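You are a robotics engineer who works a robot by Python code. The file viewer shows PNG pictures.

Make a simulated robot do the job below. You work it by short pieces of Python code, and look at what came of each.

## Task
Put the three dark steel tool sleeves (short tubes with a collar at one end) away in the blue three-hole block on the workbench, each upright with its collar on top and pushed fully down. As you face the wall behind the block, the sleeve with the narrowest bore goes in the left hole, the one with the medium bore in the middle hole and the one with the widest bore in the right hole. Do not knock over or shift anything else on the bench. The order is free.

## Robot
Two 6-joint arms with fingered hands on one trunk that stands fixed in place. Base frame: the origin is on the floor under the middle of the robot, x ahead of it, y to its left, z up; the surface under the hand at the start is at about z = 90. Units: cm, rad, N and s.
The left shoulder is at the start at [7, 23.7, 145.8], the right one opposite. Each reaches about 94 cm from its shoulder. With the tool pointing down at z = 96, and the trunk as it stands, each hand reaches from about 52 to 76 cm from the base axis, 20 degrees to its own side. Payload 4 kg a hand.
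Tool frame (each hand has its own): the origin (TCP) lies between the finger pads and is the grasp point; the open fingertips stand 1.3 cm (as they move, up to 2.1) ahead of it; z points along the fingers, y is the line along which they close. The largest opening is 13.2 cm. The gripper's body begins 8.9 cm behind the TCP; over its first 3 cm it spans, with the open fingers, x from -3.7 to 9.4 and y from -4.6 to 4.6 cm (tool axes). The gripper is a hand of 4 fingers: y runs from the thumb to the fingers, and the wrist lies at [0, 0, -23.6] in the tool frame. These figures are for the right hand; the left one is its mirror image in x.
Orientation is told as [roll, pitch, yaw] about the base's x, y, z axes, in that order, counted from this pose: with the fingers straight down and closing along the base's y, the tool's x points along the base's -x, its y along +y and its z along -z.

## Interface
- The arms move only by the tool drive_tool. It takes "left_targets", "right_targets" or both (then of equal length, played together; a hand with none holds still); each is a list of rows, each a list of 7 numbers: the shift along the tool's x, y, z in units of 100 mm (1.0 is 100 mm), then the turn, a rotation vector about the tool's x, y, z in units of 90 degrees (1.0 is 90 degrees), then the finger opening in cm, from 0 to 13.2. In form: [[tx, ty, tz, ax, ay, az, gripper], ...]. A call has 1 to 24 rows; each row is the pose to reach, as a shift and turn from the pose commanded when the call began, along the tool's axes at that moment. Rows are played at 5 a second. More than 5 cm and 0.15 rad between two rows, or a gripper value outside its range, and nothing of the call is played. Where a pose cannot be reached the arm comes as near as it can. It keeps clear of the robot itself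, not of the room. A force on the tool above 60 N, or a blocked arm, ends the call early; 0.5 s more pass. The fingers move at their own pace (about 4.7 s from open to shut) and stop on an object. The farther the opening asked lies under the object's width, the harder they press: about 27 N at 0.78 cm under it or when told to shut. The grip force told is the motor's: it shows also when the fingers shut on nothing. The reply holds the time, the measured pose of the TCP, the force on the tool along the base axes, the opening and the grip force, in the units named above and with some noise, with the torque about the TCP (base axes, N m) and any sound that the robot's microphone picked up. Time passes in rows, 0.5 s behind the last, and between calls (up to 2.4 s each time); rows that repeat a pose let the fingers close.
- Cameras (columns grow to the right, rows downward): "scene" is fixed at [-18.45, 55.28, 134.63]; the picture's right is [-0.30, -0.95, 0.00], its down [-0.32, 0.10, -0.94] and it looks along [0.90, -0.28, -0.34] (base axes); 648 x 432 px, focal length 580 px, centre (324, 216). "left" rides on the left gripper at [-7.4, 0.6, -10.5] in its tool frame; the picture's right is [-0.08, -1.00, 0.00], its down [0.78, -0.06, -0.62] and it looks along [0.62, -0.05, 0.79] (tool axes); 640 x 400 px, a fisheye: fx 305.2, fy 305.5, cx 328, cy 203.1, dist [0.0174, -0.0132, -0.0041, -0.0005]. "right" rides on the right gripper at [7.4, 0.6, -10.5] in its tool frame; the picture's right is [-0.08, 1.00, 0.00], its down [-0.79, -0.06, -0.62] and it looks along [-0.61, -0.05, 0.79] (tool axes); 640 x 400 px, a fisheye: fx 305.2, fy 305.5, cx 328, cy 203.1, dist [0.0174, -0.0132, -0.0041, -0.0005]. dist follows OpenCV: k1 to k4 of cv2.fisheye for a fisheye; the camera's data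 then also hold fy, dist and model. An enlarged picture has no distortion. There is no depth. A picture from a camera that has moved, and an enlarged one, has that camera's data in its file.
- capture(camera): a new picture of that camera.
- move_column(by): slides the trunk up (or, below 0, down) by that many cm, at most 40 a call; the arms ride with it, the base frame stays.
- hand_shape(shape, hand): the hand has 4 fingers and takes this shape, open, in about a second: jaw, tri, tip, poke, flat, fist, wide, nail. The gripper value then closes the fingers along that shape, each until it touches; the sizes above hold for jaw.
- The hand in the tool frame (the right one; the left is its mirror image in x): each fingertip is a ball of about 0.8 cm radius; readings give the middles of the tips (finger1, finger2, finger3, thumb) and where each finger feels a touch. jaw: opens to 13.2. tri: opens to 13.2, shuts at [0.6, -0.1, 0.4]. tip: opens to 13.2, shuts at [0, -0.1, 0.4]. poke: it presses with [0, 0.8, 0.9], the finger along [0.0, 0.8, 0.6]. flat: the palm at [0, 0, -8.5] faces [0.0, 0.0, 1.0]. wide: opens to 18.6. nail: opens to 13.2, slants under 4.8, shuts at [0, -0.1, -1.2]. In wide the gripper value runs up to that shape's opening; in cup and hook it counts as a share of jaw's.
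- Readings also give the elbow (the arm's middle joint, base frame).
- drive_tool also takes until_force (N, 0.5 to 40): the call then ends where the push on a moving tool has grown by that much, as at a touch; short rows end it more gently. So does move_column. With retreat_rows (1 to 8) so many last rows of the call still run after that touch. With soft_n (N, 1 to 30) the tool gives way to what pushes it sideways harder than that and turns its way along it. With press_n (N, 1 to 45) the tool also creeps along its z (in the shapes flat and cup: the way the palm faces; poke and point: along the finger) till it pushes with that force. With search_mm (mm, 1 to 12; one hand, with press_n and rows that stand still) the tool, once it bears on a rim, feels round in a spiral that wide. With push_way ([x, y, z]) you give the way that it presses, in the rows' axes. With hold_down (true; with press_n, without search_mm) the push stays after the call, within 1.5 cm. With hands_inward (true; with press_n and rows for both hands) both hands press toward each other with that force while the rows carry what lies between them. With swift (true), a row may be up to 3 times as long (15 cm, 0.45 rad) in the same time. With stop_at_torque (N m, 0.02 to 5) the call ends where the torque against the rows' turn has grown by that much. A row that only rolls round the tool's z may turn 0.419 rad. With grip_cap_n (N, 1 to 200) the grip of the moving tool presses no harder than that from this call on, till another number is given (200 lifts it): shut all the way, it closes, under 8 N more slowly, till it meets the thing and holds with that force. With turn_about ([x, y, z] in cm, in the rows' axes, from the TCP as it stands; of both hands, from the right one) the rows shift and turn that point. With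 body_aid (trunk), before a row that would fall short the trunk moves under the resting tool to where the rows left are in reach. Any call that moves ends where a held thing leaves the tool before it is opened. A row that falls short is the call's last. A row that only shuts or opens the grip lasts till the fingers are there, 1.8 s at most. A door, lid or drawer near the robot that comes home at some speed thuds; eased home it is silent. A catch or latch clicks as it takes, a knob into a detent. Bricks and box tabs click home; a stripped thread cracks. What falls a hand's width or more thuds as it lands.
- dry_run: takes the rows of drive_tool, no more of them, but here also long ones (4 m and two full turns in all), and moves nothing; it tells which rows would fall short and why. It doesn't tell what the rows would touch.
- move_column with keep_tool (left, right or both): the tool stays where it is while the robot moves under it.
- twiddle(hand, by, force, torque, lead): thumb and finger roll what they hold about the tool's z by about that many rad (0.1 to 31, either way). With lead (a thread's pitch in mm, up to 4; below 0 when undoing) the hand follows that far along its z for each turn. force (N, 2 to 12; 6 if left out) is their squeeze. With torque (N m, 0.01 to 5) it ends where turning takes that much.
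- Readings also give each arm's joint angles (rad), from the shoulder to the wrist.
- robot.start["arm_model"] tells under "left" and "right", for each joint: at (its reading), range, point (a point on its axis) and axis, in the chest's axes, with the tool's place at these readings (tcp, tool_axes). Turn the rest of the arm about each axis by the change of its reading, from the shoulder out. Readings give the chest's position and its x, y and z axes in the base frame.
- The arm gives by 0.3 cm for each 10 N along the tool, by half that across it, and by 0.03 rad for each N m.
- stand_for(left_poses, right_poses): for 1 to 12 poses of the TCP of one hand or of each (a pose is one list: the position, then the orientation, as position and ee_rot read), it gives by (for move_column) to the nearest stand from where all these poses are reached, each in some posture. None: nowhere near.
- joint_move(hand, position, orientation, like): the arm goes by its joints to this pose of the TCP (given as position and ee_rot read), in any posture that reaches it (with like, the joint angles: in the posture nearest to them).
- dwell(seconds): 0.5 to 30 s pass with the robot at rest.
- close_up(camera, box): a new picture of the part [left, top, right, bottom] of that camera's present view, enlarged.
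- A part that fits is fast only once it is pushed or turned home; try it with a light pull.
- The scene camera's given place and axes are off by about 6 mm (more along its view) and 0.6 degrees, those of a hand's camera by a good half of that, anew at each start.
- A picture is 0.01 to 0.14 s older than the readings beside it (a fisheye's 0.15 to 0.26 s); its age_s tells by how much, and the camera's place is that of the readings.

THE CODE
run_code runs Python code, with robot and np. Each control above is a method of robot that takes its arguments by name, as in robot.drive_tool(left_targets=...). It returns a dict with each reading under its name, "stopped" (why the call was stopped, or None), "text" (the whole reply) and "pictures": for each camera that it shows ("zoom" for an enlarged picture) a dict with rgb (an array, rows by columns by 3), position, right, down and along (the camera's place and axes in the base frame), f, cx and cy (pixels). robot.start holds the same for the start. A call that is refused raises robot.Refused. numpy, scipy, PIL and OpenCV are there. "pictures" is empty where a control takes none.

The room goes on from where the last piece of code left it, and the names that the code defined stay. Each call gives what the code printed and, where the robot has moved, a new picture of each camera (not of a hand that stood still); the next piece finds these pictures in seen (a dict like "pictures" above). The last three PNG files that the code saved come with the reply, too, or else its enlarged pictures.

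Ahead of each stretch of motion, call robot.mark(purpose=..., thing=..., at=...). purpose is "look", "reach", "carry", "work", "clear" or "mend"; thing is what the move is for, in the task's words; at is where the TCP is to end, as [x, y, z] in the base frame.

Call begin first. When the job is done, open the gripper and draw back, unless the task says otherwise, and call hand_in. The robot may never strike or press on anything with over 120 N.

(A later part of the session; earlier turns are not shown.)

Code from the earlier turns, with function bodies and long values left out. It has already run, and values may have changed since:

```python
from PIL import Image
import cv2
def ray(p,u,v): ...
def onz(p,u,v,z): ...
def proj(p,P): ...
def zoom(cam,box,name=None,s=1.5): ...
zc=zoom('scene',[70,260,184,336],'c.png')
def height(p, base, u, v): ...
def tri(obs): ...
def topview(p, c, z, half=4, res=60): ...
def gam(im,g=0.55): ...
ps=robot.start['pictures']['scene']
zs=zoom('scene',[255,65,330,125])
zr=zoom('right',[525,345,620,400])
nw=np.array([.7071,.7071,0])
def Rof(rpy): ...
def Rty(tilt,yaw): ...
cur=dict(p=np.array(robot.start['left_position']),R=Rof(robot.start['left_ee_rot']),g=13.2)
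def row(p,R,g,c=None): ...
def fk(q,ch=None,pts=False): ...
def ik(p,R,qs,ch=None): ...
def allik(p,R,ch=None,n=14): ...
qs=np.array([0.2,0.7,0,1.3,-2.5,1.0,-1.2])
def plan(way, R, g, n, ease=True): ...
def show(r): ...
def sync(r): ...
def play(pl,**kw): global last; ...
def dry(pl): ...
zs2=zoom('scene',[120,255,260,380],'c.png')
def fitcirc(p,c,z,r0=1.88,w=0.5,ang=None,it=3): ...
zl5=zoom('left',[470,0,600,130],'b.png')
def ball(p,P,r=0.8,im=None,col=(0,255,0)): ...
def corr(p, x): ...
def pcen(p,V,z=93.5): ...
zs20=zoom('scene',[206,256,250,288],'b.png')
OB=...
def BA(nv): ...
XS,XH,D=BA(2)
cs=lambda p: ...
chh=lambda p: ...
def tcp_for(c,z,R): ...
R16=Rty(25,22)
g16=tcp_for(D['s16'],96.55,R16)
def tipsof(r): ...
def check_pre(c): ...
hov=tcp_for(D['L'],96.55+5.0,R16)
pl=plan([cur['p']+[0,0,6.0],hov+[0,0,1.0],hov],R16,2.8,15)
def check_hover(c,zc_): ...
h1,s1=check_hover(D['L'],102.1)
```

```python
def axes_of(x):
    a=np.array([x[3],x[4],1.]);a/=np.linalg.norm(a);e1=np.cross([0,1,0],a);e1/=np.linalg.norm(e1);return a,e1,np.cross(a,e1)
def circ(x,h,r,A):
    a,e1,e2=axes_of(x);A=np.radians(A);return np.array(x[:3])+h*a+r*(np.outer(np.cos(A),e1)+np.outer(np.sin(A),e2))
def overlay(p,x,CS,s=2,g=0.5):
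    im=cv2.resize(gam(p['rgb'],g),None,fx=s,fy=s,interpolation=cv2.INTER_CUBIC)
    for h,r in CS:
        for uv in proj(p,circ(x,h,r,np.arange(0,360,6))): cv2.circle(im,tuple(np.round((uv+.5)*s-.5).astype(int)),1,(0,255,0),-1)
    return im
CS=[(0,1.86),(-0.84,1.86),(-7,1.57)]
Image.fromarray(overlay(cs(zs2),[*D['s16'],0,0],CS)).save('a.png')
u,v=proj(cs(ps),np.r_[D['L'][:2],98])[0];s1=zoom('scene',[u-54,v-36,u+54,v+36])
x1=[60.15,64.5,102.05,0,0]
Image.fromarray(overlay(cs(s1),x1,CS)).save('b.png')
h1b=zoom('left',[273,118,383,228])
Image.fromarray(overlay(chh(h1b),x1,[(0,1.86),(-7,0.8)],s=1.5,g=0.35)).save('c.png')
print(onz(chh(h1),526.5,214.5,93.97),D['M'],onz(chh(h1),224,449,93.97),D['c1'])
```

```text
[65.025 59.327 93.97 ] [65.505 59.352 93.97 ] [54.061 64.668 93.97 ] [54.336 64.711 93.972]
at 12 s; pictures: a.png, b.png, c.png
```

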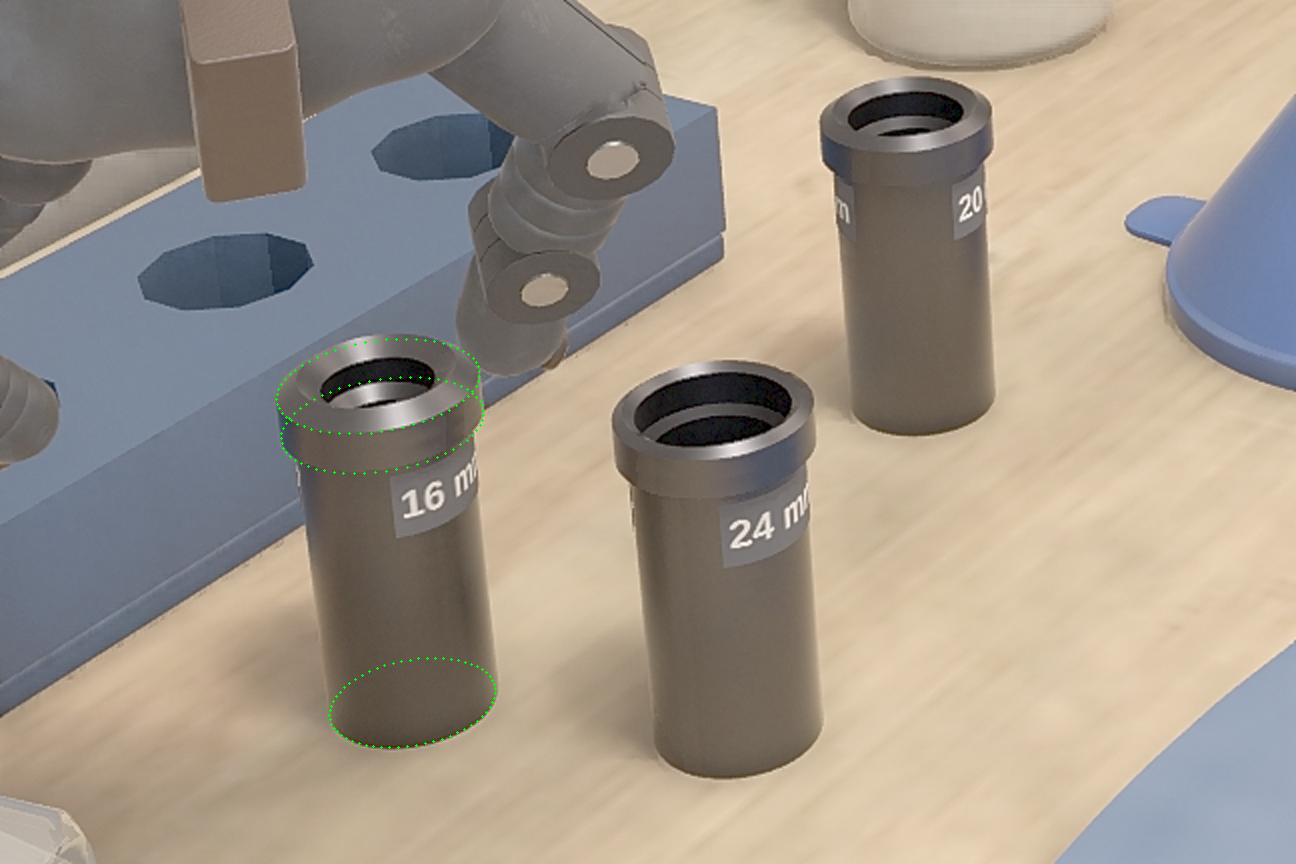

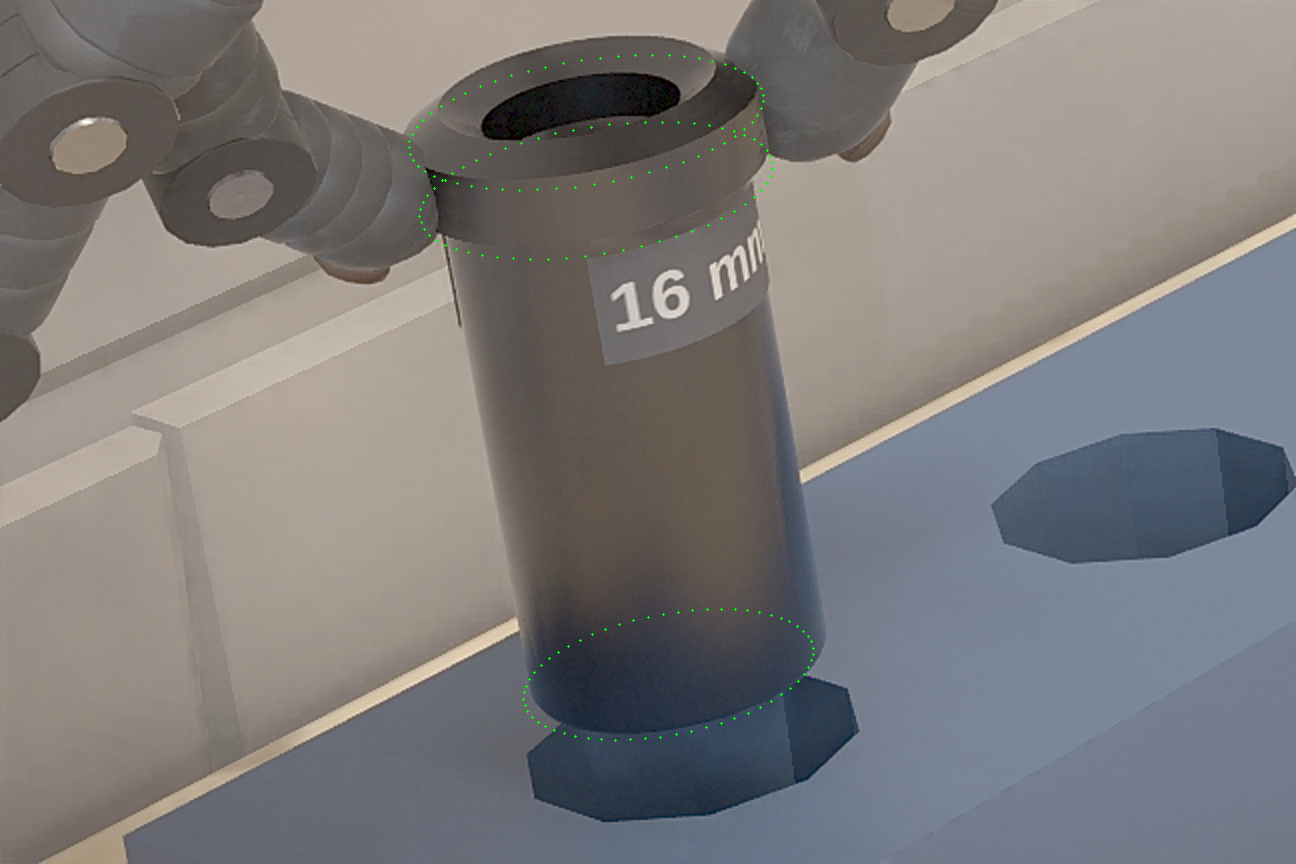

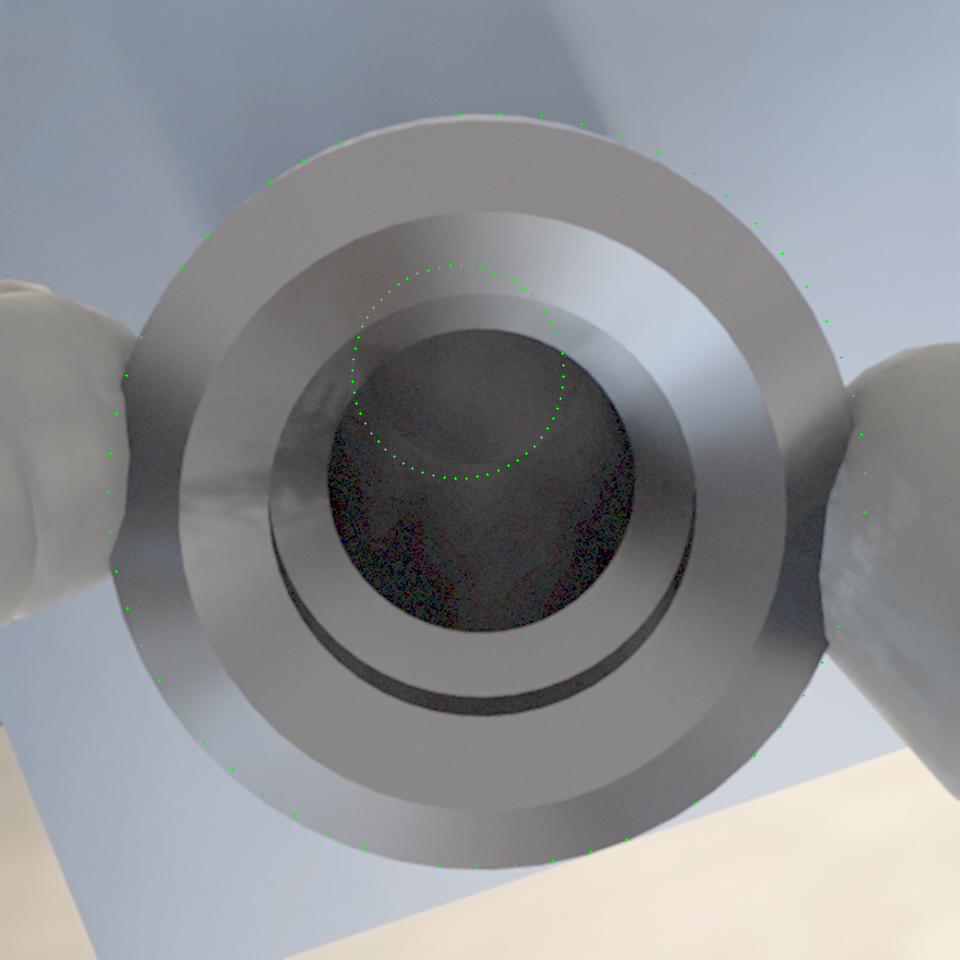

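```python
k1=zoom('left',[235,110,345,240],'a.png');k2=zoom('left',[390,35,560,175],'b.png')
print(k1['position'],k2['position'],h1['position'],h1b['position'],k1['along'],h1['along'],k1['age_s'])
Image.fromarray(gam(k2['rgb'],0.7)).resize((1280,1280),Image.BICUBIC).save('b.png')
zs4=zoom('scene',[130,250,214,306],'c.png')
```

```text
[ 61.87  65.81 114.52] [ 61.87  65.81 114.52] [ 61.87  65.81 114.52] [ 61.87  65.81 114.52] [-0.192 -0.128 -0.973] [-0.192 -0.128 -0.973] 0.24
at 12 s; pictures: a.png, b.png, c.png
```

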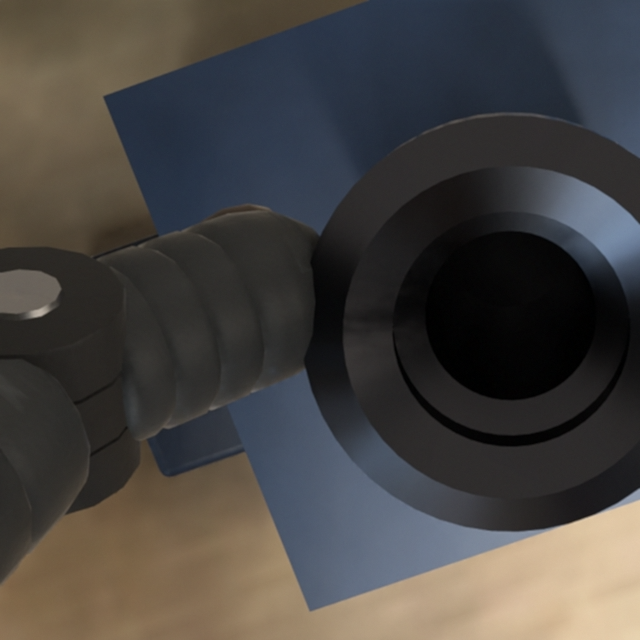

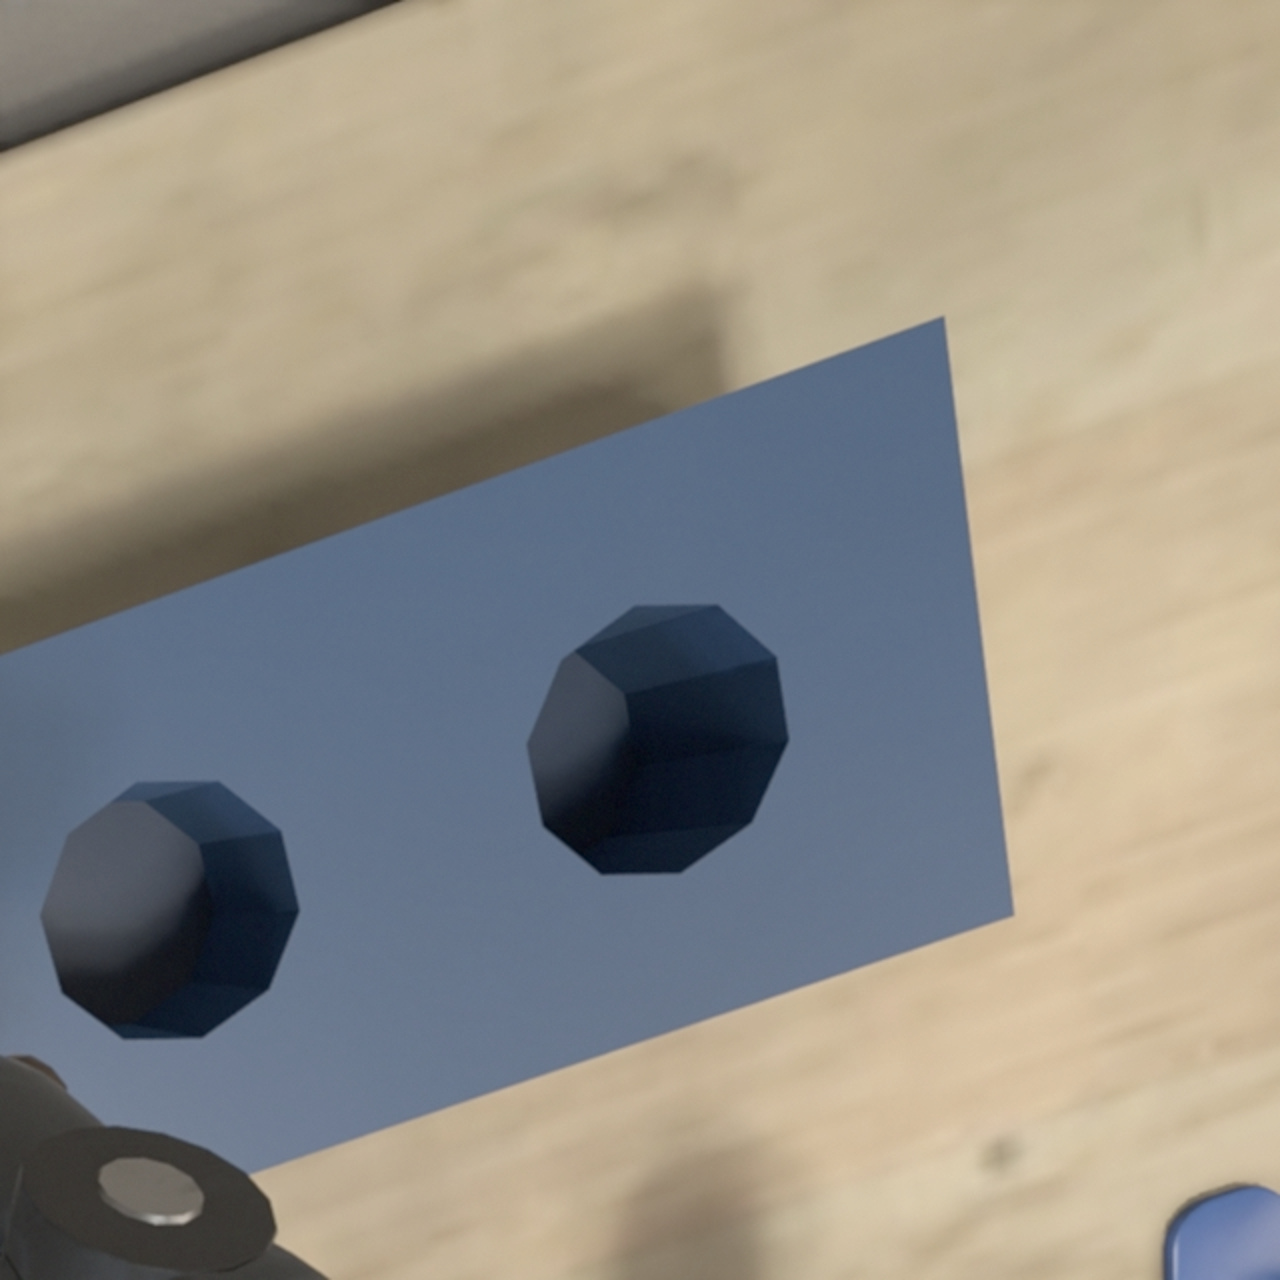

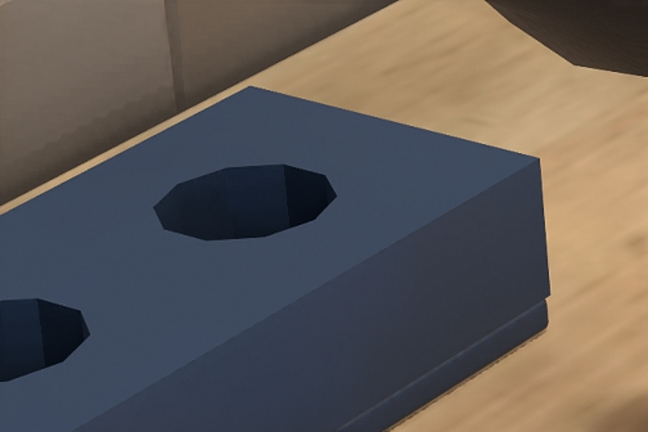

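```python
VM2=(np.array([(137,782),(219,781),(281,831),(299,910),(269,989),(203,1038),(123,1039),(61,991),(40,914),(68,834)])+.5)/2-.5
VR2=(np.array([(635,605),(718,604),(777,656),(789,740),(752,823),(682,873),(601,875),(542,825),(527,744),(561,659)])+.5)/2-.5
OB['M'].append(('h',2,k2,pcen(k2,VM2)));OB['R'].append(('h',2,k2,pcen(k2,VR2)))
OB['c1'].append(('h',2,k1,(310,610)))
OB['c2']=[('h',1,zl5,(211,184)),('s',0,zs4,(540,158)),('h',2,k2,(507,457.5))]
OB['c3']=[('s',0,zs4,(250,86)),('h',2,k2,(472,157.5))]
OB['c4']=[('s',0,s1,(61,417.5)),('h',2,k1,(105,96))]
OB['held']=[('s',0,s1,(291,56)),('h',2,h1b,(321.5,329))]
for n in ('M','R','c1','c2','c3','c4'):
    o=OB[n][-1];print(n,onz(chh(o[2]),*o[3],93.97))
XS,XH,D=BA(3)
C={n:onz(chh(OB[n][-1][2]),*OB[n][-1][3],D['M'][2]) for n in ('M','R','c1','c2','c3','c4')}
print(C,'L from here',2*C['M']-C['R'], 'held',onz(chh(h1b),321.5,329,D['held'][2]))
for V in (VM2,VR2):
    Q=np.array([onz(chh(k2),*v,D['M'][2]) for v in V]);print(np.linalg.norm(Q-Q.mean(0),axis=1).mean())
print('hole floor',height(chh(k2),onz(chh(k2),*VR2[2],D['M'][2]),624/2,692/2))
```

```text
M [64.986 59.315 93.97 ]
R [69.952 54.306 93.97 ]
c1 [54.009 64.685 93.97 ]
c2 [70.277 48.261 93.97 ]
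c3 [75.999 53.912 93.97 ]
c4 [59.697 70.316 93.97 ]
cost 17.878313970808982 scene [ 0.268  0.164  1.681  0.003 -0.003 -0.003] hand [ 0.062  0.222  0.05  -0.011 -0.003 -0.004]
L [60.066 64.286 94.167]
M [65.    59.373 94.168]
R [69.931 54.457 94.173]
c1 [54.111 64.608 94.165]
c1b [54.264 64.63  90.226]
c2 [70.292 48.486 94.175]
cloth [37.372 51.583 90.281]
knot [33.39  50.182 90.323]
s24 [50.397 50.343 97.103]
s16 [53.265 56.268 97.107]
s16o [48.282 58.064 97.107]
tf [ 47.263  62.034 100.593]
tt [ 47.925  53.803 100.761]
c3 [75.838 54.123 94.186]
c4 [59.718 70.251 94.128]
held [ 60.261  64.507 102.007]
{'M': array([64.935, 59.386, 94.168]), 'R': array([69.839, 54.481, 94.168]), 'c1': array([54.068, 64.634, 94.168]), 'c2': array([70.186, 48.521, 94.168]), 'c3': array([75.764, 54.14 , 94.168]), 'c4': array([59.678, 70.214, 94.168])} L from here [60.031 64.291 94.168] held [ 60.217  64.526 102.007]
1.8203757557420197
1.8255708550023737
hole floor [71.465 53.659 91.01 ]
at 12 s; pictures: none, as the robot has not moved
```

```python
p0=cur['p'].copy();dxy=np.array([-0.28,-0.11,0])
dz=[0.15,0.4,0.65,0.9,1.15,1.5,1.95,2.4,2.85,3.25,3.55,3.8,3.95,4.1,4.25,4.4,4.55,4.7]
pl=[(p0+dxy*min(1,(i+1)/2)-[0,0,d],cur['R'],2.8) for i,d in enumerate(dz)]
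robot.mark(purpose='carry',thing='sleeve with the narrowest bore',at=list(p0+dxy-[0,0,4.2]))
r=play(pl,until_force=8)
h2,s2=check_hover(D['L'],98)
```

```text
{'stopped': None, 'time_s': 15.6, 'position': [59.84, 64.23, 97.69], 'ee_rot': [0.0, -0.439, 0.381], 'wrist_force': [1.5, -0.9, 3.8], 'moment': [0.04, -0.03, 0.0], 'gripper_width': 3.26, 'gripper_force': 15.9, 'shape': 'tip', 'fingertips': [[-2.33, 7.85, 0.49], [0.02, 2.31, 0.46], [2.25, 7.82, 0.41], [-0.03, -2.42, 0.31]], 'touch': [None, [-0.01, 1.82, 0.49], None, [0.0, -1.81, 0.33]], 'joint angles': [0.337, 0.75, 0.0, 1.101, -2.475, 1.115, -1.496], 'elbow': [18.47, 48.23, 121.99], "left joints allow a turn about the tool's z of": [1.396, -4.363], 'trunk travel left (down, up)': [-94.0, 0.0], 'chest position': [-0.02, -0.18, 145.72]}
tips mid [60.017 64.241 97.344]
collar [60.009 64.458  1.865  0.019 38.   ]
at 16 s; pictures: scene, left, a.png, b.png
```

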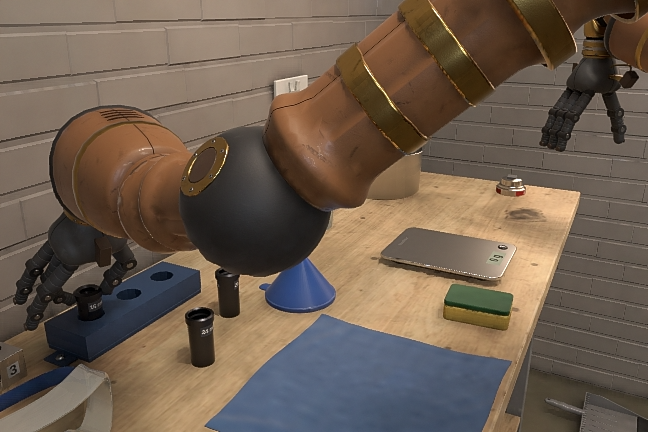

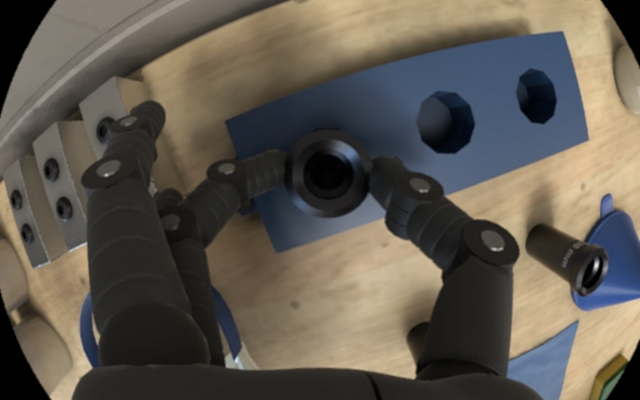

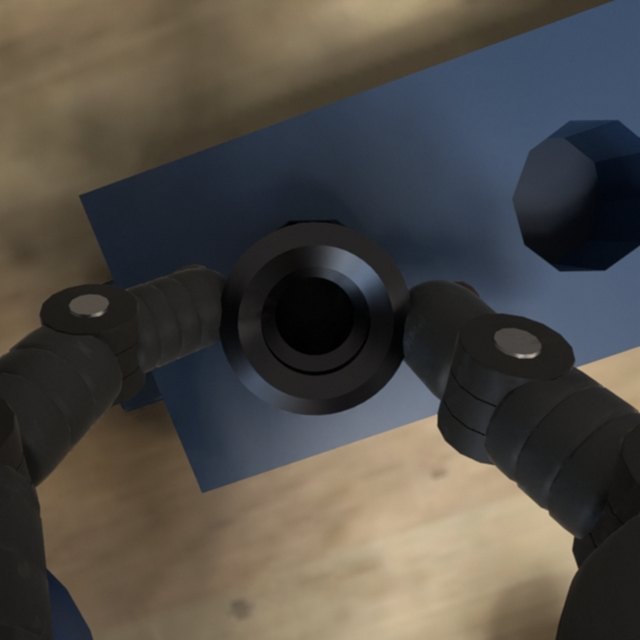

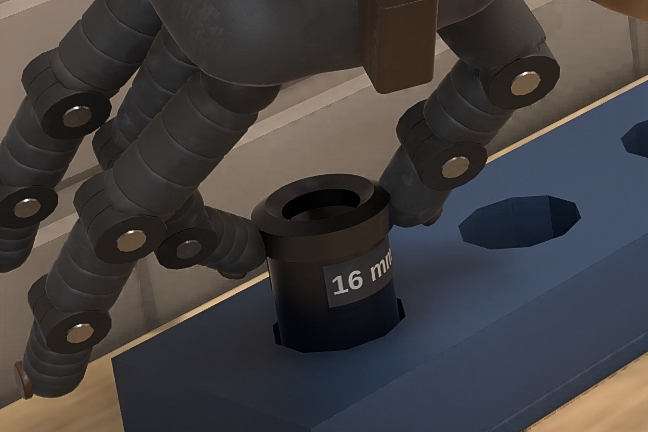

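```python
p0=cur['p'].copy()
robot.mark(purpose='work',thing='sleeve with the narrowest bore',at=list(last['left_position']))
r=play([(p0-[0,0,d],cur['R'],2.8) for d in (0.15,0.3,0.4)],until_force=9)
print(cur['p'])
u,v=proj(cs(ps),np.r_[D['L'][:2],96])[0];s2=zoom('scene',[u-54,v-36,u+54,v+36])
Image.fromarray(overlay(cs(s2),[60.05,64.33,D['s16'][2]+0.8,0,0],[(0,1.83),(-0.82,1.83)])).save('a.png')
```

```text
{'stopped': None, 'time_s': 16.5, 'position': [59.8, 64.33, 97.59], 'ee_rot': [0.003, -0.443, 0.38], 'wrist_force': [0.9, 0.3, 9.4], 'moment': [0.02, -0.03, -0.02], 'gripper_width': 3.27, 'gripper_force': 16.6, 'shape': 'tip', 'fingertips': [[-2.33, 7.85, 0.49], [-0.01, 2.35, 0.45], [2.25, 7.82, 0.41], [-0.03, -2.42, 0.31]], 'touch': [None, [-0.01, 1.86, 0.47], None, [0.0, -1.84, 0.31]], 'joint angles': [0.34, 0.747, 0.0, 1.094, -2.478, 1.108, -1.501], 'elbow': [18.94, 47.93, 121.7], "left joints allow a turn about the tool's z of": [1.396, -4.363], 'trunk travel left (down, up)': [-94.0, 0.0], 'chest position': [-0.04, -0.21, 145.73]}
[59.981 64.242 96.813]
at 16 s; pictures: scene, a.png
```

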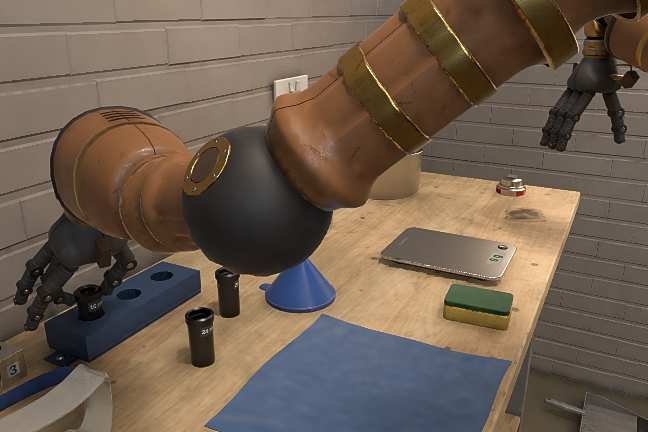

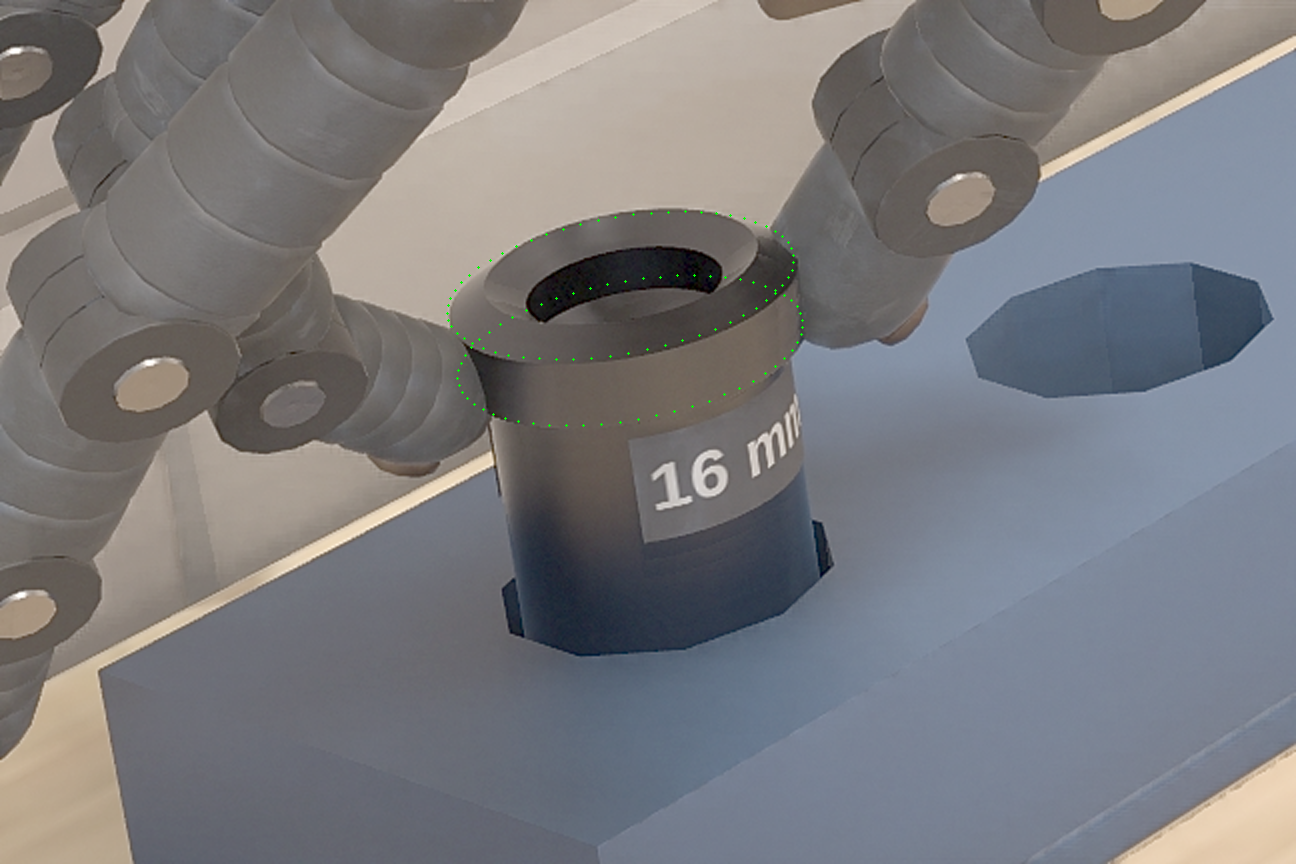

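```python
Pm=np.array(last['left_position']);Rm=Rof(last['left_ee_rot'])
def ontool(p,u,v,x):
    d=Rm.T@ray(p,u,v);o=Rm.T@(p['position']-Pm);return o+d*(x-o[0])/d[0]
dip=ontool(cs(s2),11,308.5,3.2);pip=ontool(cs(s2),75.5,192.5,3.3);print(dip,pip)
pl3=robot.capture(camera='left')['pictures']['left']
print(ontool(chh(pl3),127,121,-3.25),ontool(chh(pl3),108,167,-3.35))
print('table edge',[onz(cs(zc),u,v,90.25)@nw for u,v in [(0,272),(515,0)]],onz(chh(k2),100,38,90.25)@nw)
# wall: brick corner seen in scene; socket triangulation
print('socket',tri([(cs(zs),233,247),(zr,354,143)])[0]@nw)
def fingers(open_):
    out=[]
    for x in (-2.3,2.3):
        J=np.array([[x,10.2,-1.2],[x,8.7,-3.2],[x,6.8,-5.3],[x,3,-9]]) if open_ else np.array([[x,7.83,.45],[x,*dip[1:]],[x,*pip[1:]],[x,3,-9]])
        rad=[0.85,1.35,1.5,1.3]
        for i in range(3):
            for t in np.linspace(0,1,6): out.append([*(J[i]*(1-t)+J[i+1]*t),rad[i]*(1-t)+rad[i+1]*t])
    return np.array(out)
def dcyl(P,c,top,r=1.85):
    return np.hypot(np.maximum(np.linalg.norm(P[:,:2]-c[:2],axis=1)-r,0),np.maximum(P[:,2]-top,0))
for tilt in (25,):
  for yaw in (8,0,-5,-10,-15):
    R=Rty(tilt,yaw);p=tcp_for(D['M'],97.3,R);o=[]
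    for op in (0,1):
        F=fingers(op);P=p+F[:,:3]@R.T;o+=[(dcyl(P,D['L'],98.1)-F[:,3]).min(),(P@nw+F[:,3]).max()]
    print(tilt,yaw,np.array(o),ik(p,R,qs)[0])
s20=tri([(cs(zs20),315,213),(chh(zl5),284,376)]);print(s20,onz(cs(zs20),315,213,97.1))
print(D['s24'],onz(cs(robot.capture(camera='scene')['pictures']['scene']),199.3,314.3,97.1))
```

```text
[ 3.2    7.216 -1.929] [ 3.3    5.939 -5.126]
[-3.25   7.226 -1.616] [-3.35   5.842 -4.742]
table edge [np.float64(98.61484461438442), np.float64(99.03646137287838)] 98.83557861885326
socket 98.20084102165058
25 8 [-0.958 95.212  0.691 96.082] [ 0.487  0.64   0.     0.984 -2.494  1.141 -1.788]
25 0 [-0.176 95.848  1.206 97.031] [ 0.51   0.653  0.     0.932 -2.414  1.145 -1.98 ]
25 -5 [ 0.28  96.177  1.555 97.544] [ 0.531  0.659  0.     0.891 -2.369  1.153 -2.103]
25 -10 [ 0.799 96.449  1.925 97.99 ] [ 0.558  0.662  0.     0.842 -2.331  1.166 -2.228]
25 -15 [ 1.275 96.663  2.308 98.367] [ 0.592  0.663  0.     0.785 -2.3    1.181 -2.355]
(array([62.346, 45.011, 97.134]), [0.1, 0.1]) [62.239 45.081 97.1  ]
[50.397 50.343 97.103] [50.473 50.364 97.1  ]
at 16 s; pictures: none, as the robot has not moved
```

```python
p0=cur['p'].copy();p0[2]=97.6
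robot.mark(purpose='clear',thing='sleeve with the narrowest bore',at=list(p0+[0,0,4]))
r=play([(p0,cur['R'],2.8),(p0,cur['R'],5.4)])
R24=Rty(25,8);g24=tcp_for(D['s24'],96.62,R24)+[0.1,-0.05,0]
pl=plan([p0+[0,0,5.5],g24+[0,0,6.0],g24+[0,0,2.4]],R24,5.6,13)
if dry(pl):
    robot.mark(purpose='reach',thing='sleeve with the widest bore',at=list(g24))
    r=play(pl)
def check_pre(c):
    t=tipsof(last);print('tips',t[1],t[3],'mid',(t[1]+t[3])/2,'cmd',cur['p'])
    z=zoom('left',[230,70,430,260],'a.png');f=fitcirc(chh(z),c[:2],97.1,r0=1.84,ang=np.r_[-50:50:4,140:220:4]);print('collar',f)
    return f
f=check_pre(D['s24'])
```

```text
{'stopped': None, 'time_s': 18.1, 'position': [59.81, 64.29, 97.76], 'ee_rot': [0.001, -0.436, 0.382], 'wrist_force': [0.3, 0.3, -0.1], 'moment': [0.0, -0.01, 0.01], 'gripper_width': 5.38, 'gripper_force': 0.0, 'shape': 'tip', 'fingertips': [[-2.29, 9.99, -1.06], [-0.03, 3.31, 0.5], [2.32, 10.38, -1.24], [-0.01, -3.64, 0.24]], 'joint angles': [0.337, 0.752, 0.0, 1.105, -2.473, 1.121, -1.494], 'elbow': [18.64, 47.93, 122.42], "left joints allow a turn about the tool's z of": [1.396, -4.363], 'trunk travel left (down, up)': [-94.0, 0.0], 'chest position': [0.14, -0.01, 145.68]}
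every row is in reach
left fingertips at the last pose, as now bent (base frame): [[50.4, 60.5, 101.4], [49.9, 53.8, 99.0], [46.1, 60.2, 99.6], [50.8, 46.8, 99.2]]
{'stopped': None, 'time_s': 21.2, 'position': [50.07, 50.27, 99.51], 'ee_rot': [0.001, -0.439, 0.141], 'wrist_force': [-0.4, 0.0, -0.7], 'moment': [0.03, 0.01, -0.03], 'gripper_width': 5.61, 'gripper_force': 0.0, 'shape': 'tip', 'fingertips': [[-2.38, 10.17, -1.25], [-0.02, 3.61, 0.53], [2.32, 10.38, -1.24], [0.04, -3.71, 0.34]], 'joint angles': [-0.183, 0.942, 0.0, 1.799, -2.375, 1.112, -1.204], 'elbow': [5.96, 52.7, 124.44], "left joints allow a turn about the tool's z of": [1.745, -4.189], 'trunk travel left (down, up)': [-94.0, 0.0], 'chest position': [0.12, -0.02, 145.68]}
tips [49.802 53.879 99.042] [50.7   46.613 99.182] mid [50.251 50.246 99.112] cmd [50.324 50.309 99.383]
collar [50.513 50.335  1.853  0.003 45.   ]
at 21 s; pictures: scene, left, a.png
```

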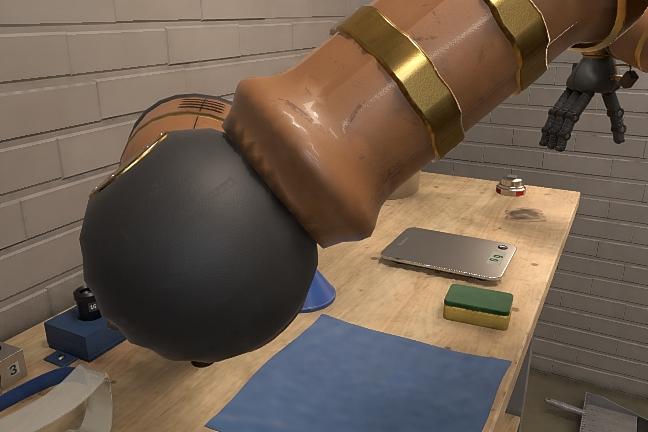

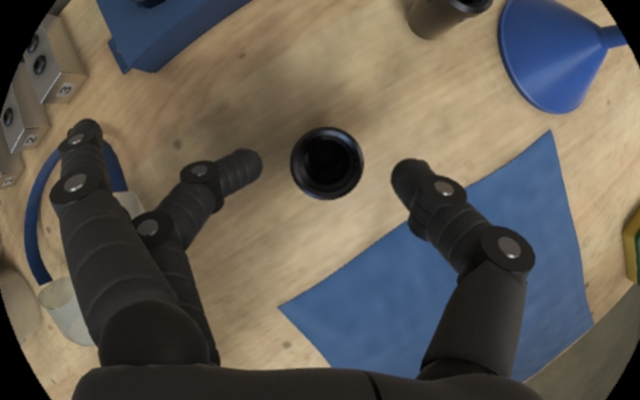

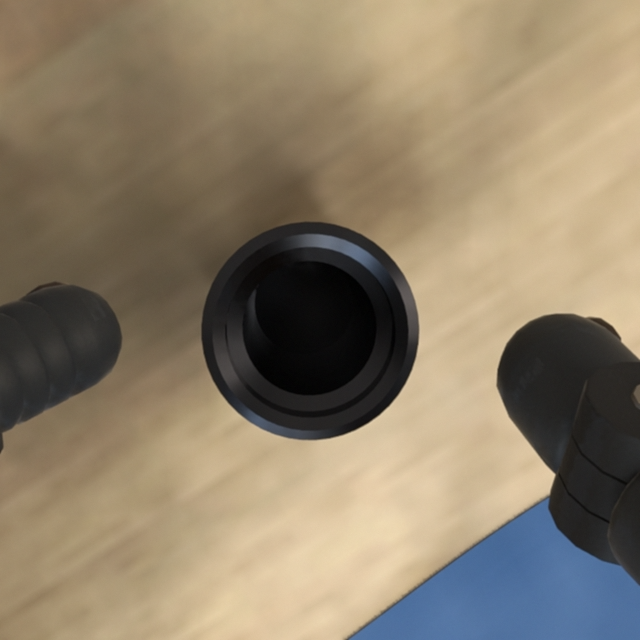

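```python
g=cur['p']+[0.23,0.03,-2.45]
pl=plan([g],R24,5.0,5)+[(g,R24,2.8)]
r=play(pl)
f=check_pre(D['s24'])
```

```text
{'stopped': None, 'time_s': 23.6, 'position': [50.49, 50.33, 97.02], 'ee_rot': [0.001, -0.439, 0.141], 'wrist_force': [-0.5, 0.2, 0.0], 'moment': [0.06, -0.01, -0.03], 'gripper_width': 3.16, 'gripper_force': 12.3, 'shape': 'tip', 'fingertips': [[-2.29, 9.21, -0.36], [-0.04, 2.27, 0.56], [2.26, 9.21, -0.4], [0.05, -2.54, 0.29]], 'touch': [None, [0.11, 1.81, 0.39], None, [0.15, -1.77, 0.24]], 'joint angles': [-0.159, 0.864, 0.0, 1.738, -2.419, 1.101, -1.267], 'elbow': [6.37, 50.82, 122.3], "left joints allow a turn about the tool's z of": [1.745, -4.189], 'trunk travel left (down, up)': [-94.0, 0.0], 'chest position': [0.13, -0.01, 145.68]}
tips [50.441 52.616 96.532] [50.925 47.827 96.734] mid [50.683 50.222 96.633] cmd [50.554 50.339 96.933]
collar [50.305 50.346  1.844  0.002 45.   ]
at 24 s; pictures: scene, left, a.png
```

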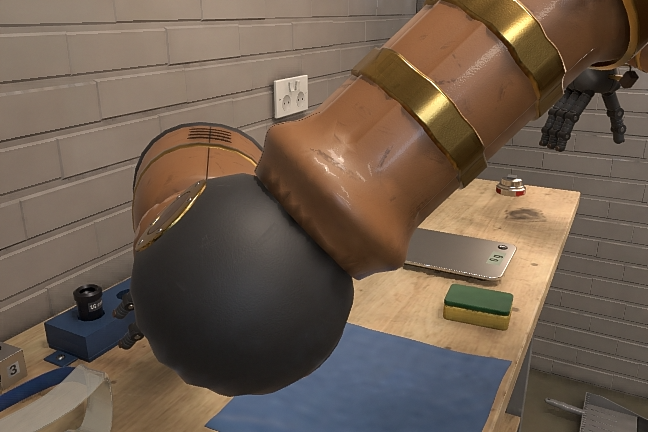

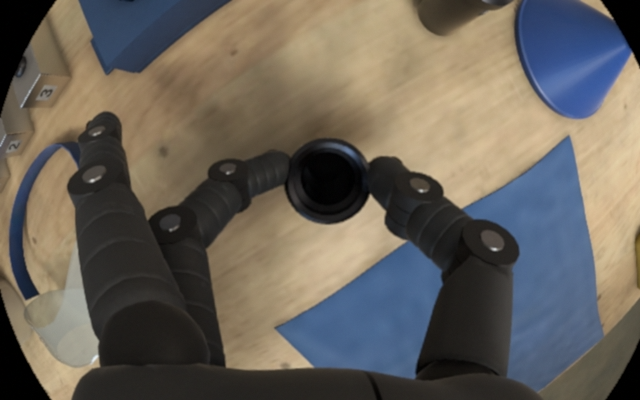

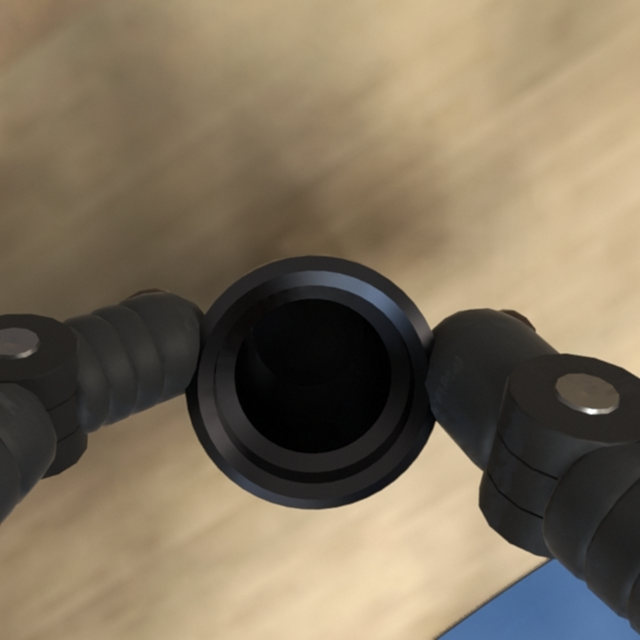

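```python
HR=np.array([69.88,54.47]);zpick=cur['p'][2]
hov=np.r_[HR+[0.25,-0.01],zpick+5.0]
pl=plan([cur['p']+[0,0,6.3],hov+[0,0,1.3],hov],R24,2.7,18)
if dry(pl):
    robot.mark(purpose='carry',thing='sleeve with the widest bore',at=list(hov-[0,0,4.2]))
    r=play(pl)
def hover_views(c,bore):
    t=tipsof(last);print('tips mid',(t[1]+t[3])/2,'cmd',cur['p'])
    hb=zoom('left',[273,122,383,232]);zc_=last['left_position'][2]+0.1
    f=fitcirc(chh(hb),c[:2],zc_,r0=1.84,ang=np.r_[-40:50:4,140:220:4]);print('collar',f,zc_)
    x=[f[0],f[1],zc_,0,0]
    u,v=proj(cs(ps),np.r_[c[:2],98])[0];s=zoom('scene',[u-54,v-36,u+54,v+36])
    Image.fromarray(overlay(cs(s),x,[(0,1.83),(-0.82,1.83),(-6.87,1.55)])).save('b.png')
    Image.fromarray(overlay(chh(hb),x,[(0,1.84),(-6.87,bore/2)],s=1.5,g=0.35)).save('c.png')
    w=zoom('left',[150,20,500,330]);im=gam(w['rgb'],0.7).copy()
    for n in ('L','M','R','c1','c2','c3','c4'):
        cv2.drawMarker(im,tuple(np.round(proj(chh(w),D[n])[0]).astype(int)),(255,0,0),cv2.MARKER_CROSS,8,1)
    Image.fromarray(im).resize((1280,1280),Image.BICUBIC).save('a.png')
    return x,hb,s,w
x,hb,s,w=hover_views(HR,2.4)
```

```text
every row is in reach
left fingertips at the last pose, as now bent (base frame): [[70.6, 63.9, 103.3], [69.8, 56.9, 101.6], [66.4, 63.3, 101.4], [70.4, 52.1, 101.8]]
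{'stopped': None, 'time_s': 27.6, 'position': [69.89, 54.54, 102.06], 'ee_rot': [-0.002, -0.434, 0.143], 'wrist_force': [1.0, -0.4, -1.8], 'moment': [-0.02, -0.02, 0.01], 'gripper_width': 3.14, 'gripper_force': 15.1, 'shape': 'tip', 'fingertips': [[-2.33, 7.77, 0.43], [-0.04, 2.27, 0.56], [2.27, 7.83, 0.42], [0.05, -2.54, 0.29]], 'touch': [None, [0.1, 1.79, 0.43], None, [0.08, -1.8, 0.36]], 'joint angles': [0.63, 0.541, 0.0, 0.983, -2.642, 1.248, -1.73], 'elbow': [27.69, 41.87, 122.78], "left joints allow a turn about the tool's z of": [1.222, -4.712], 'trunk travel left (down, up)': [-94.0, 0.0], 'chest position': [0.15, 0.01, 145.68]}
tips mid [ 70.082  54.43  101.673] cmd [ 70.13   54.46  101.933]
collar [69.794 54.658  1.826  0.002 43.   ] 102.16
at 28 s; pictures: scene, left, b.png, c.png, a.png
```

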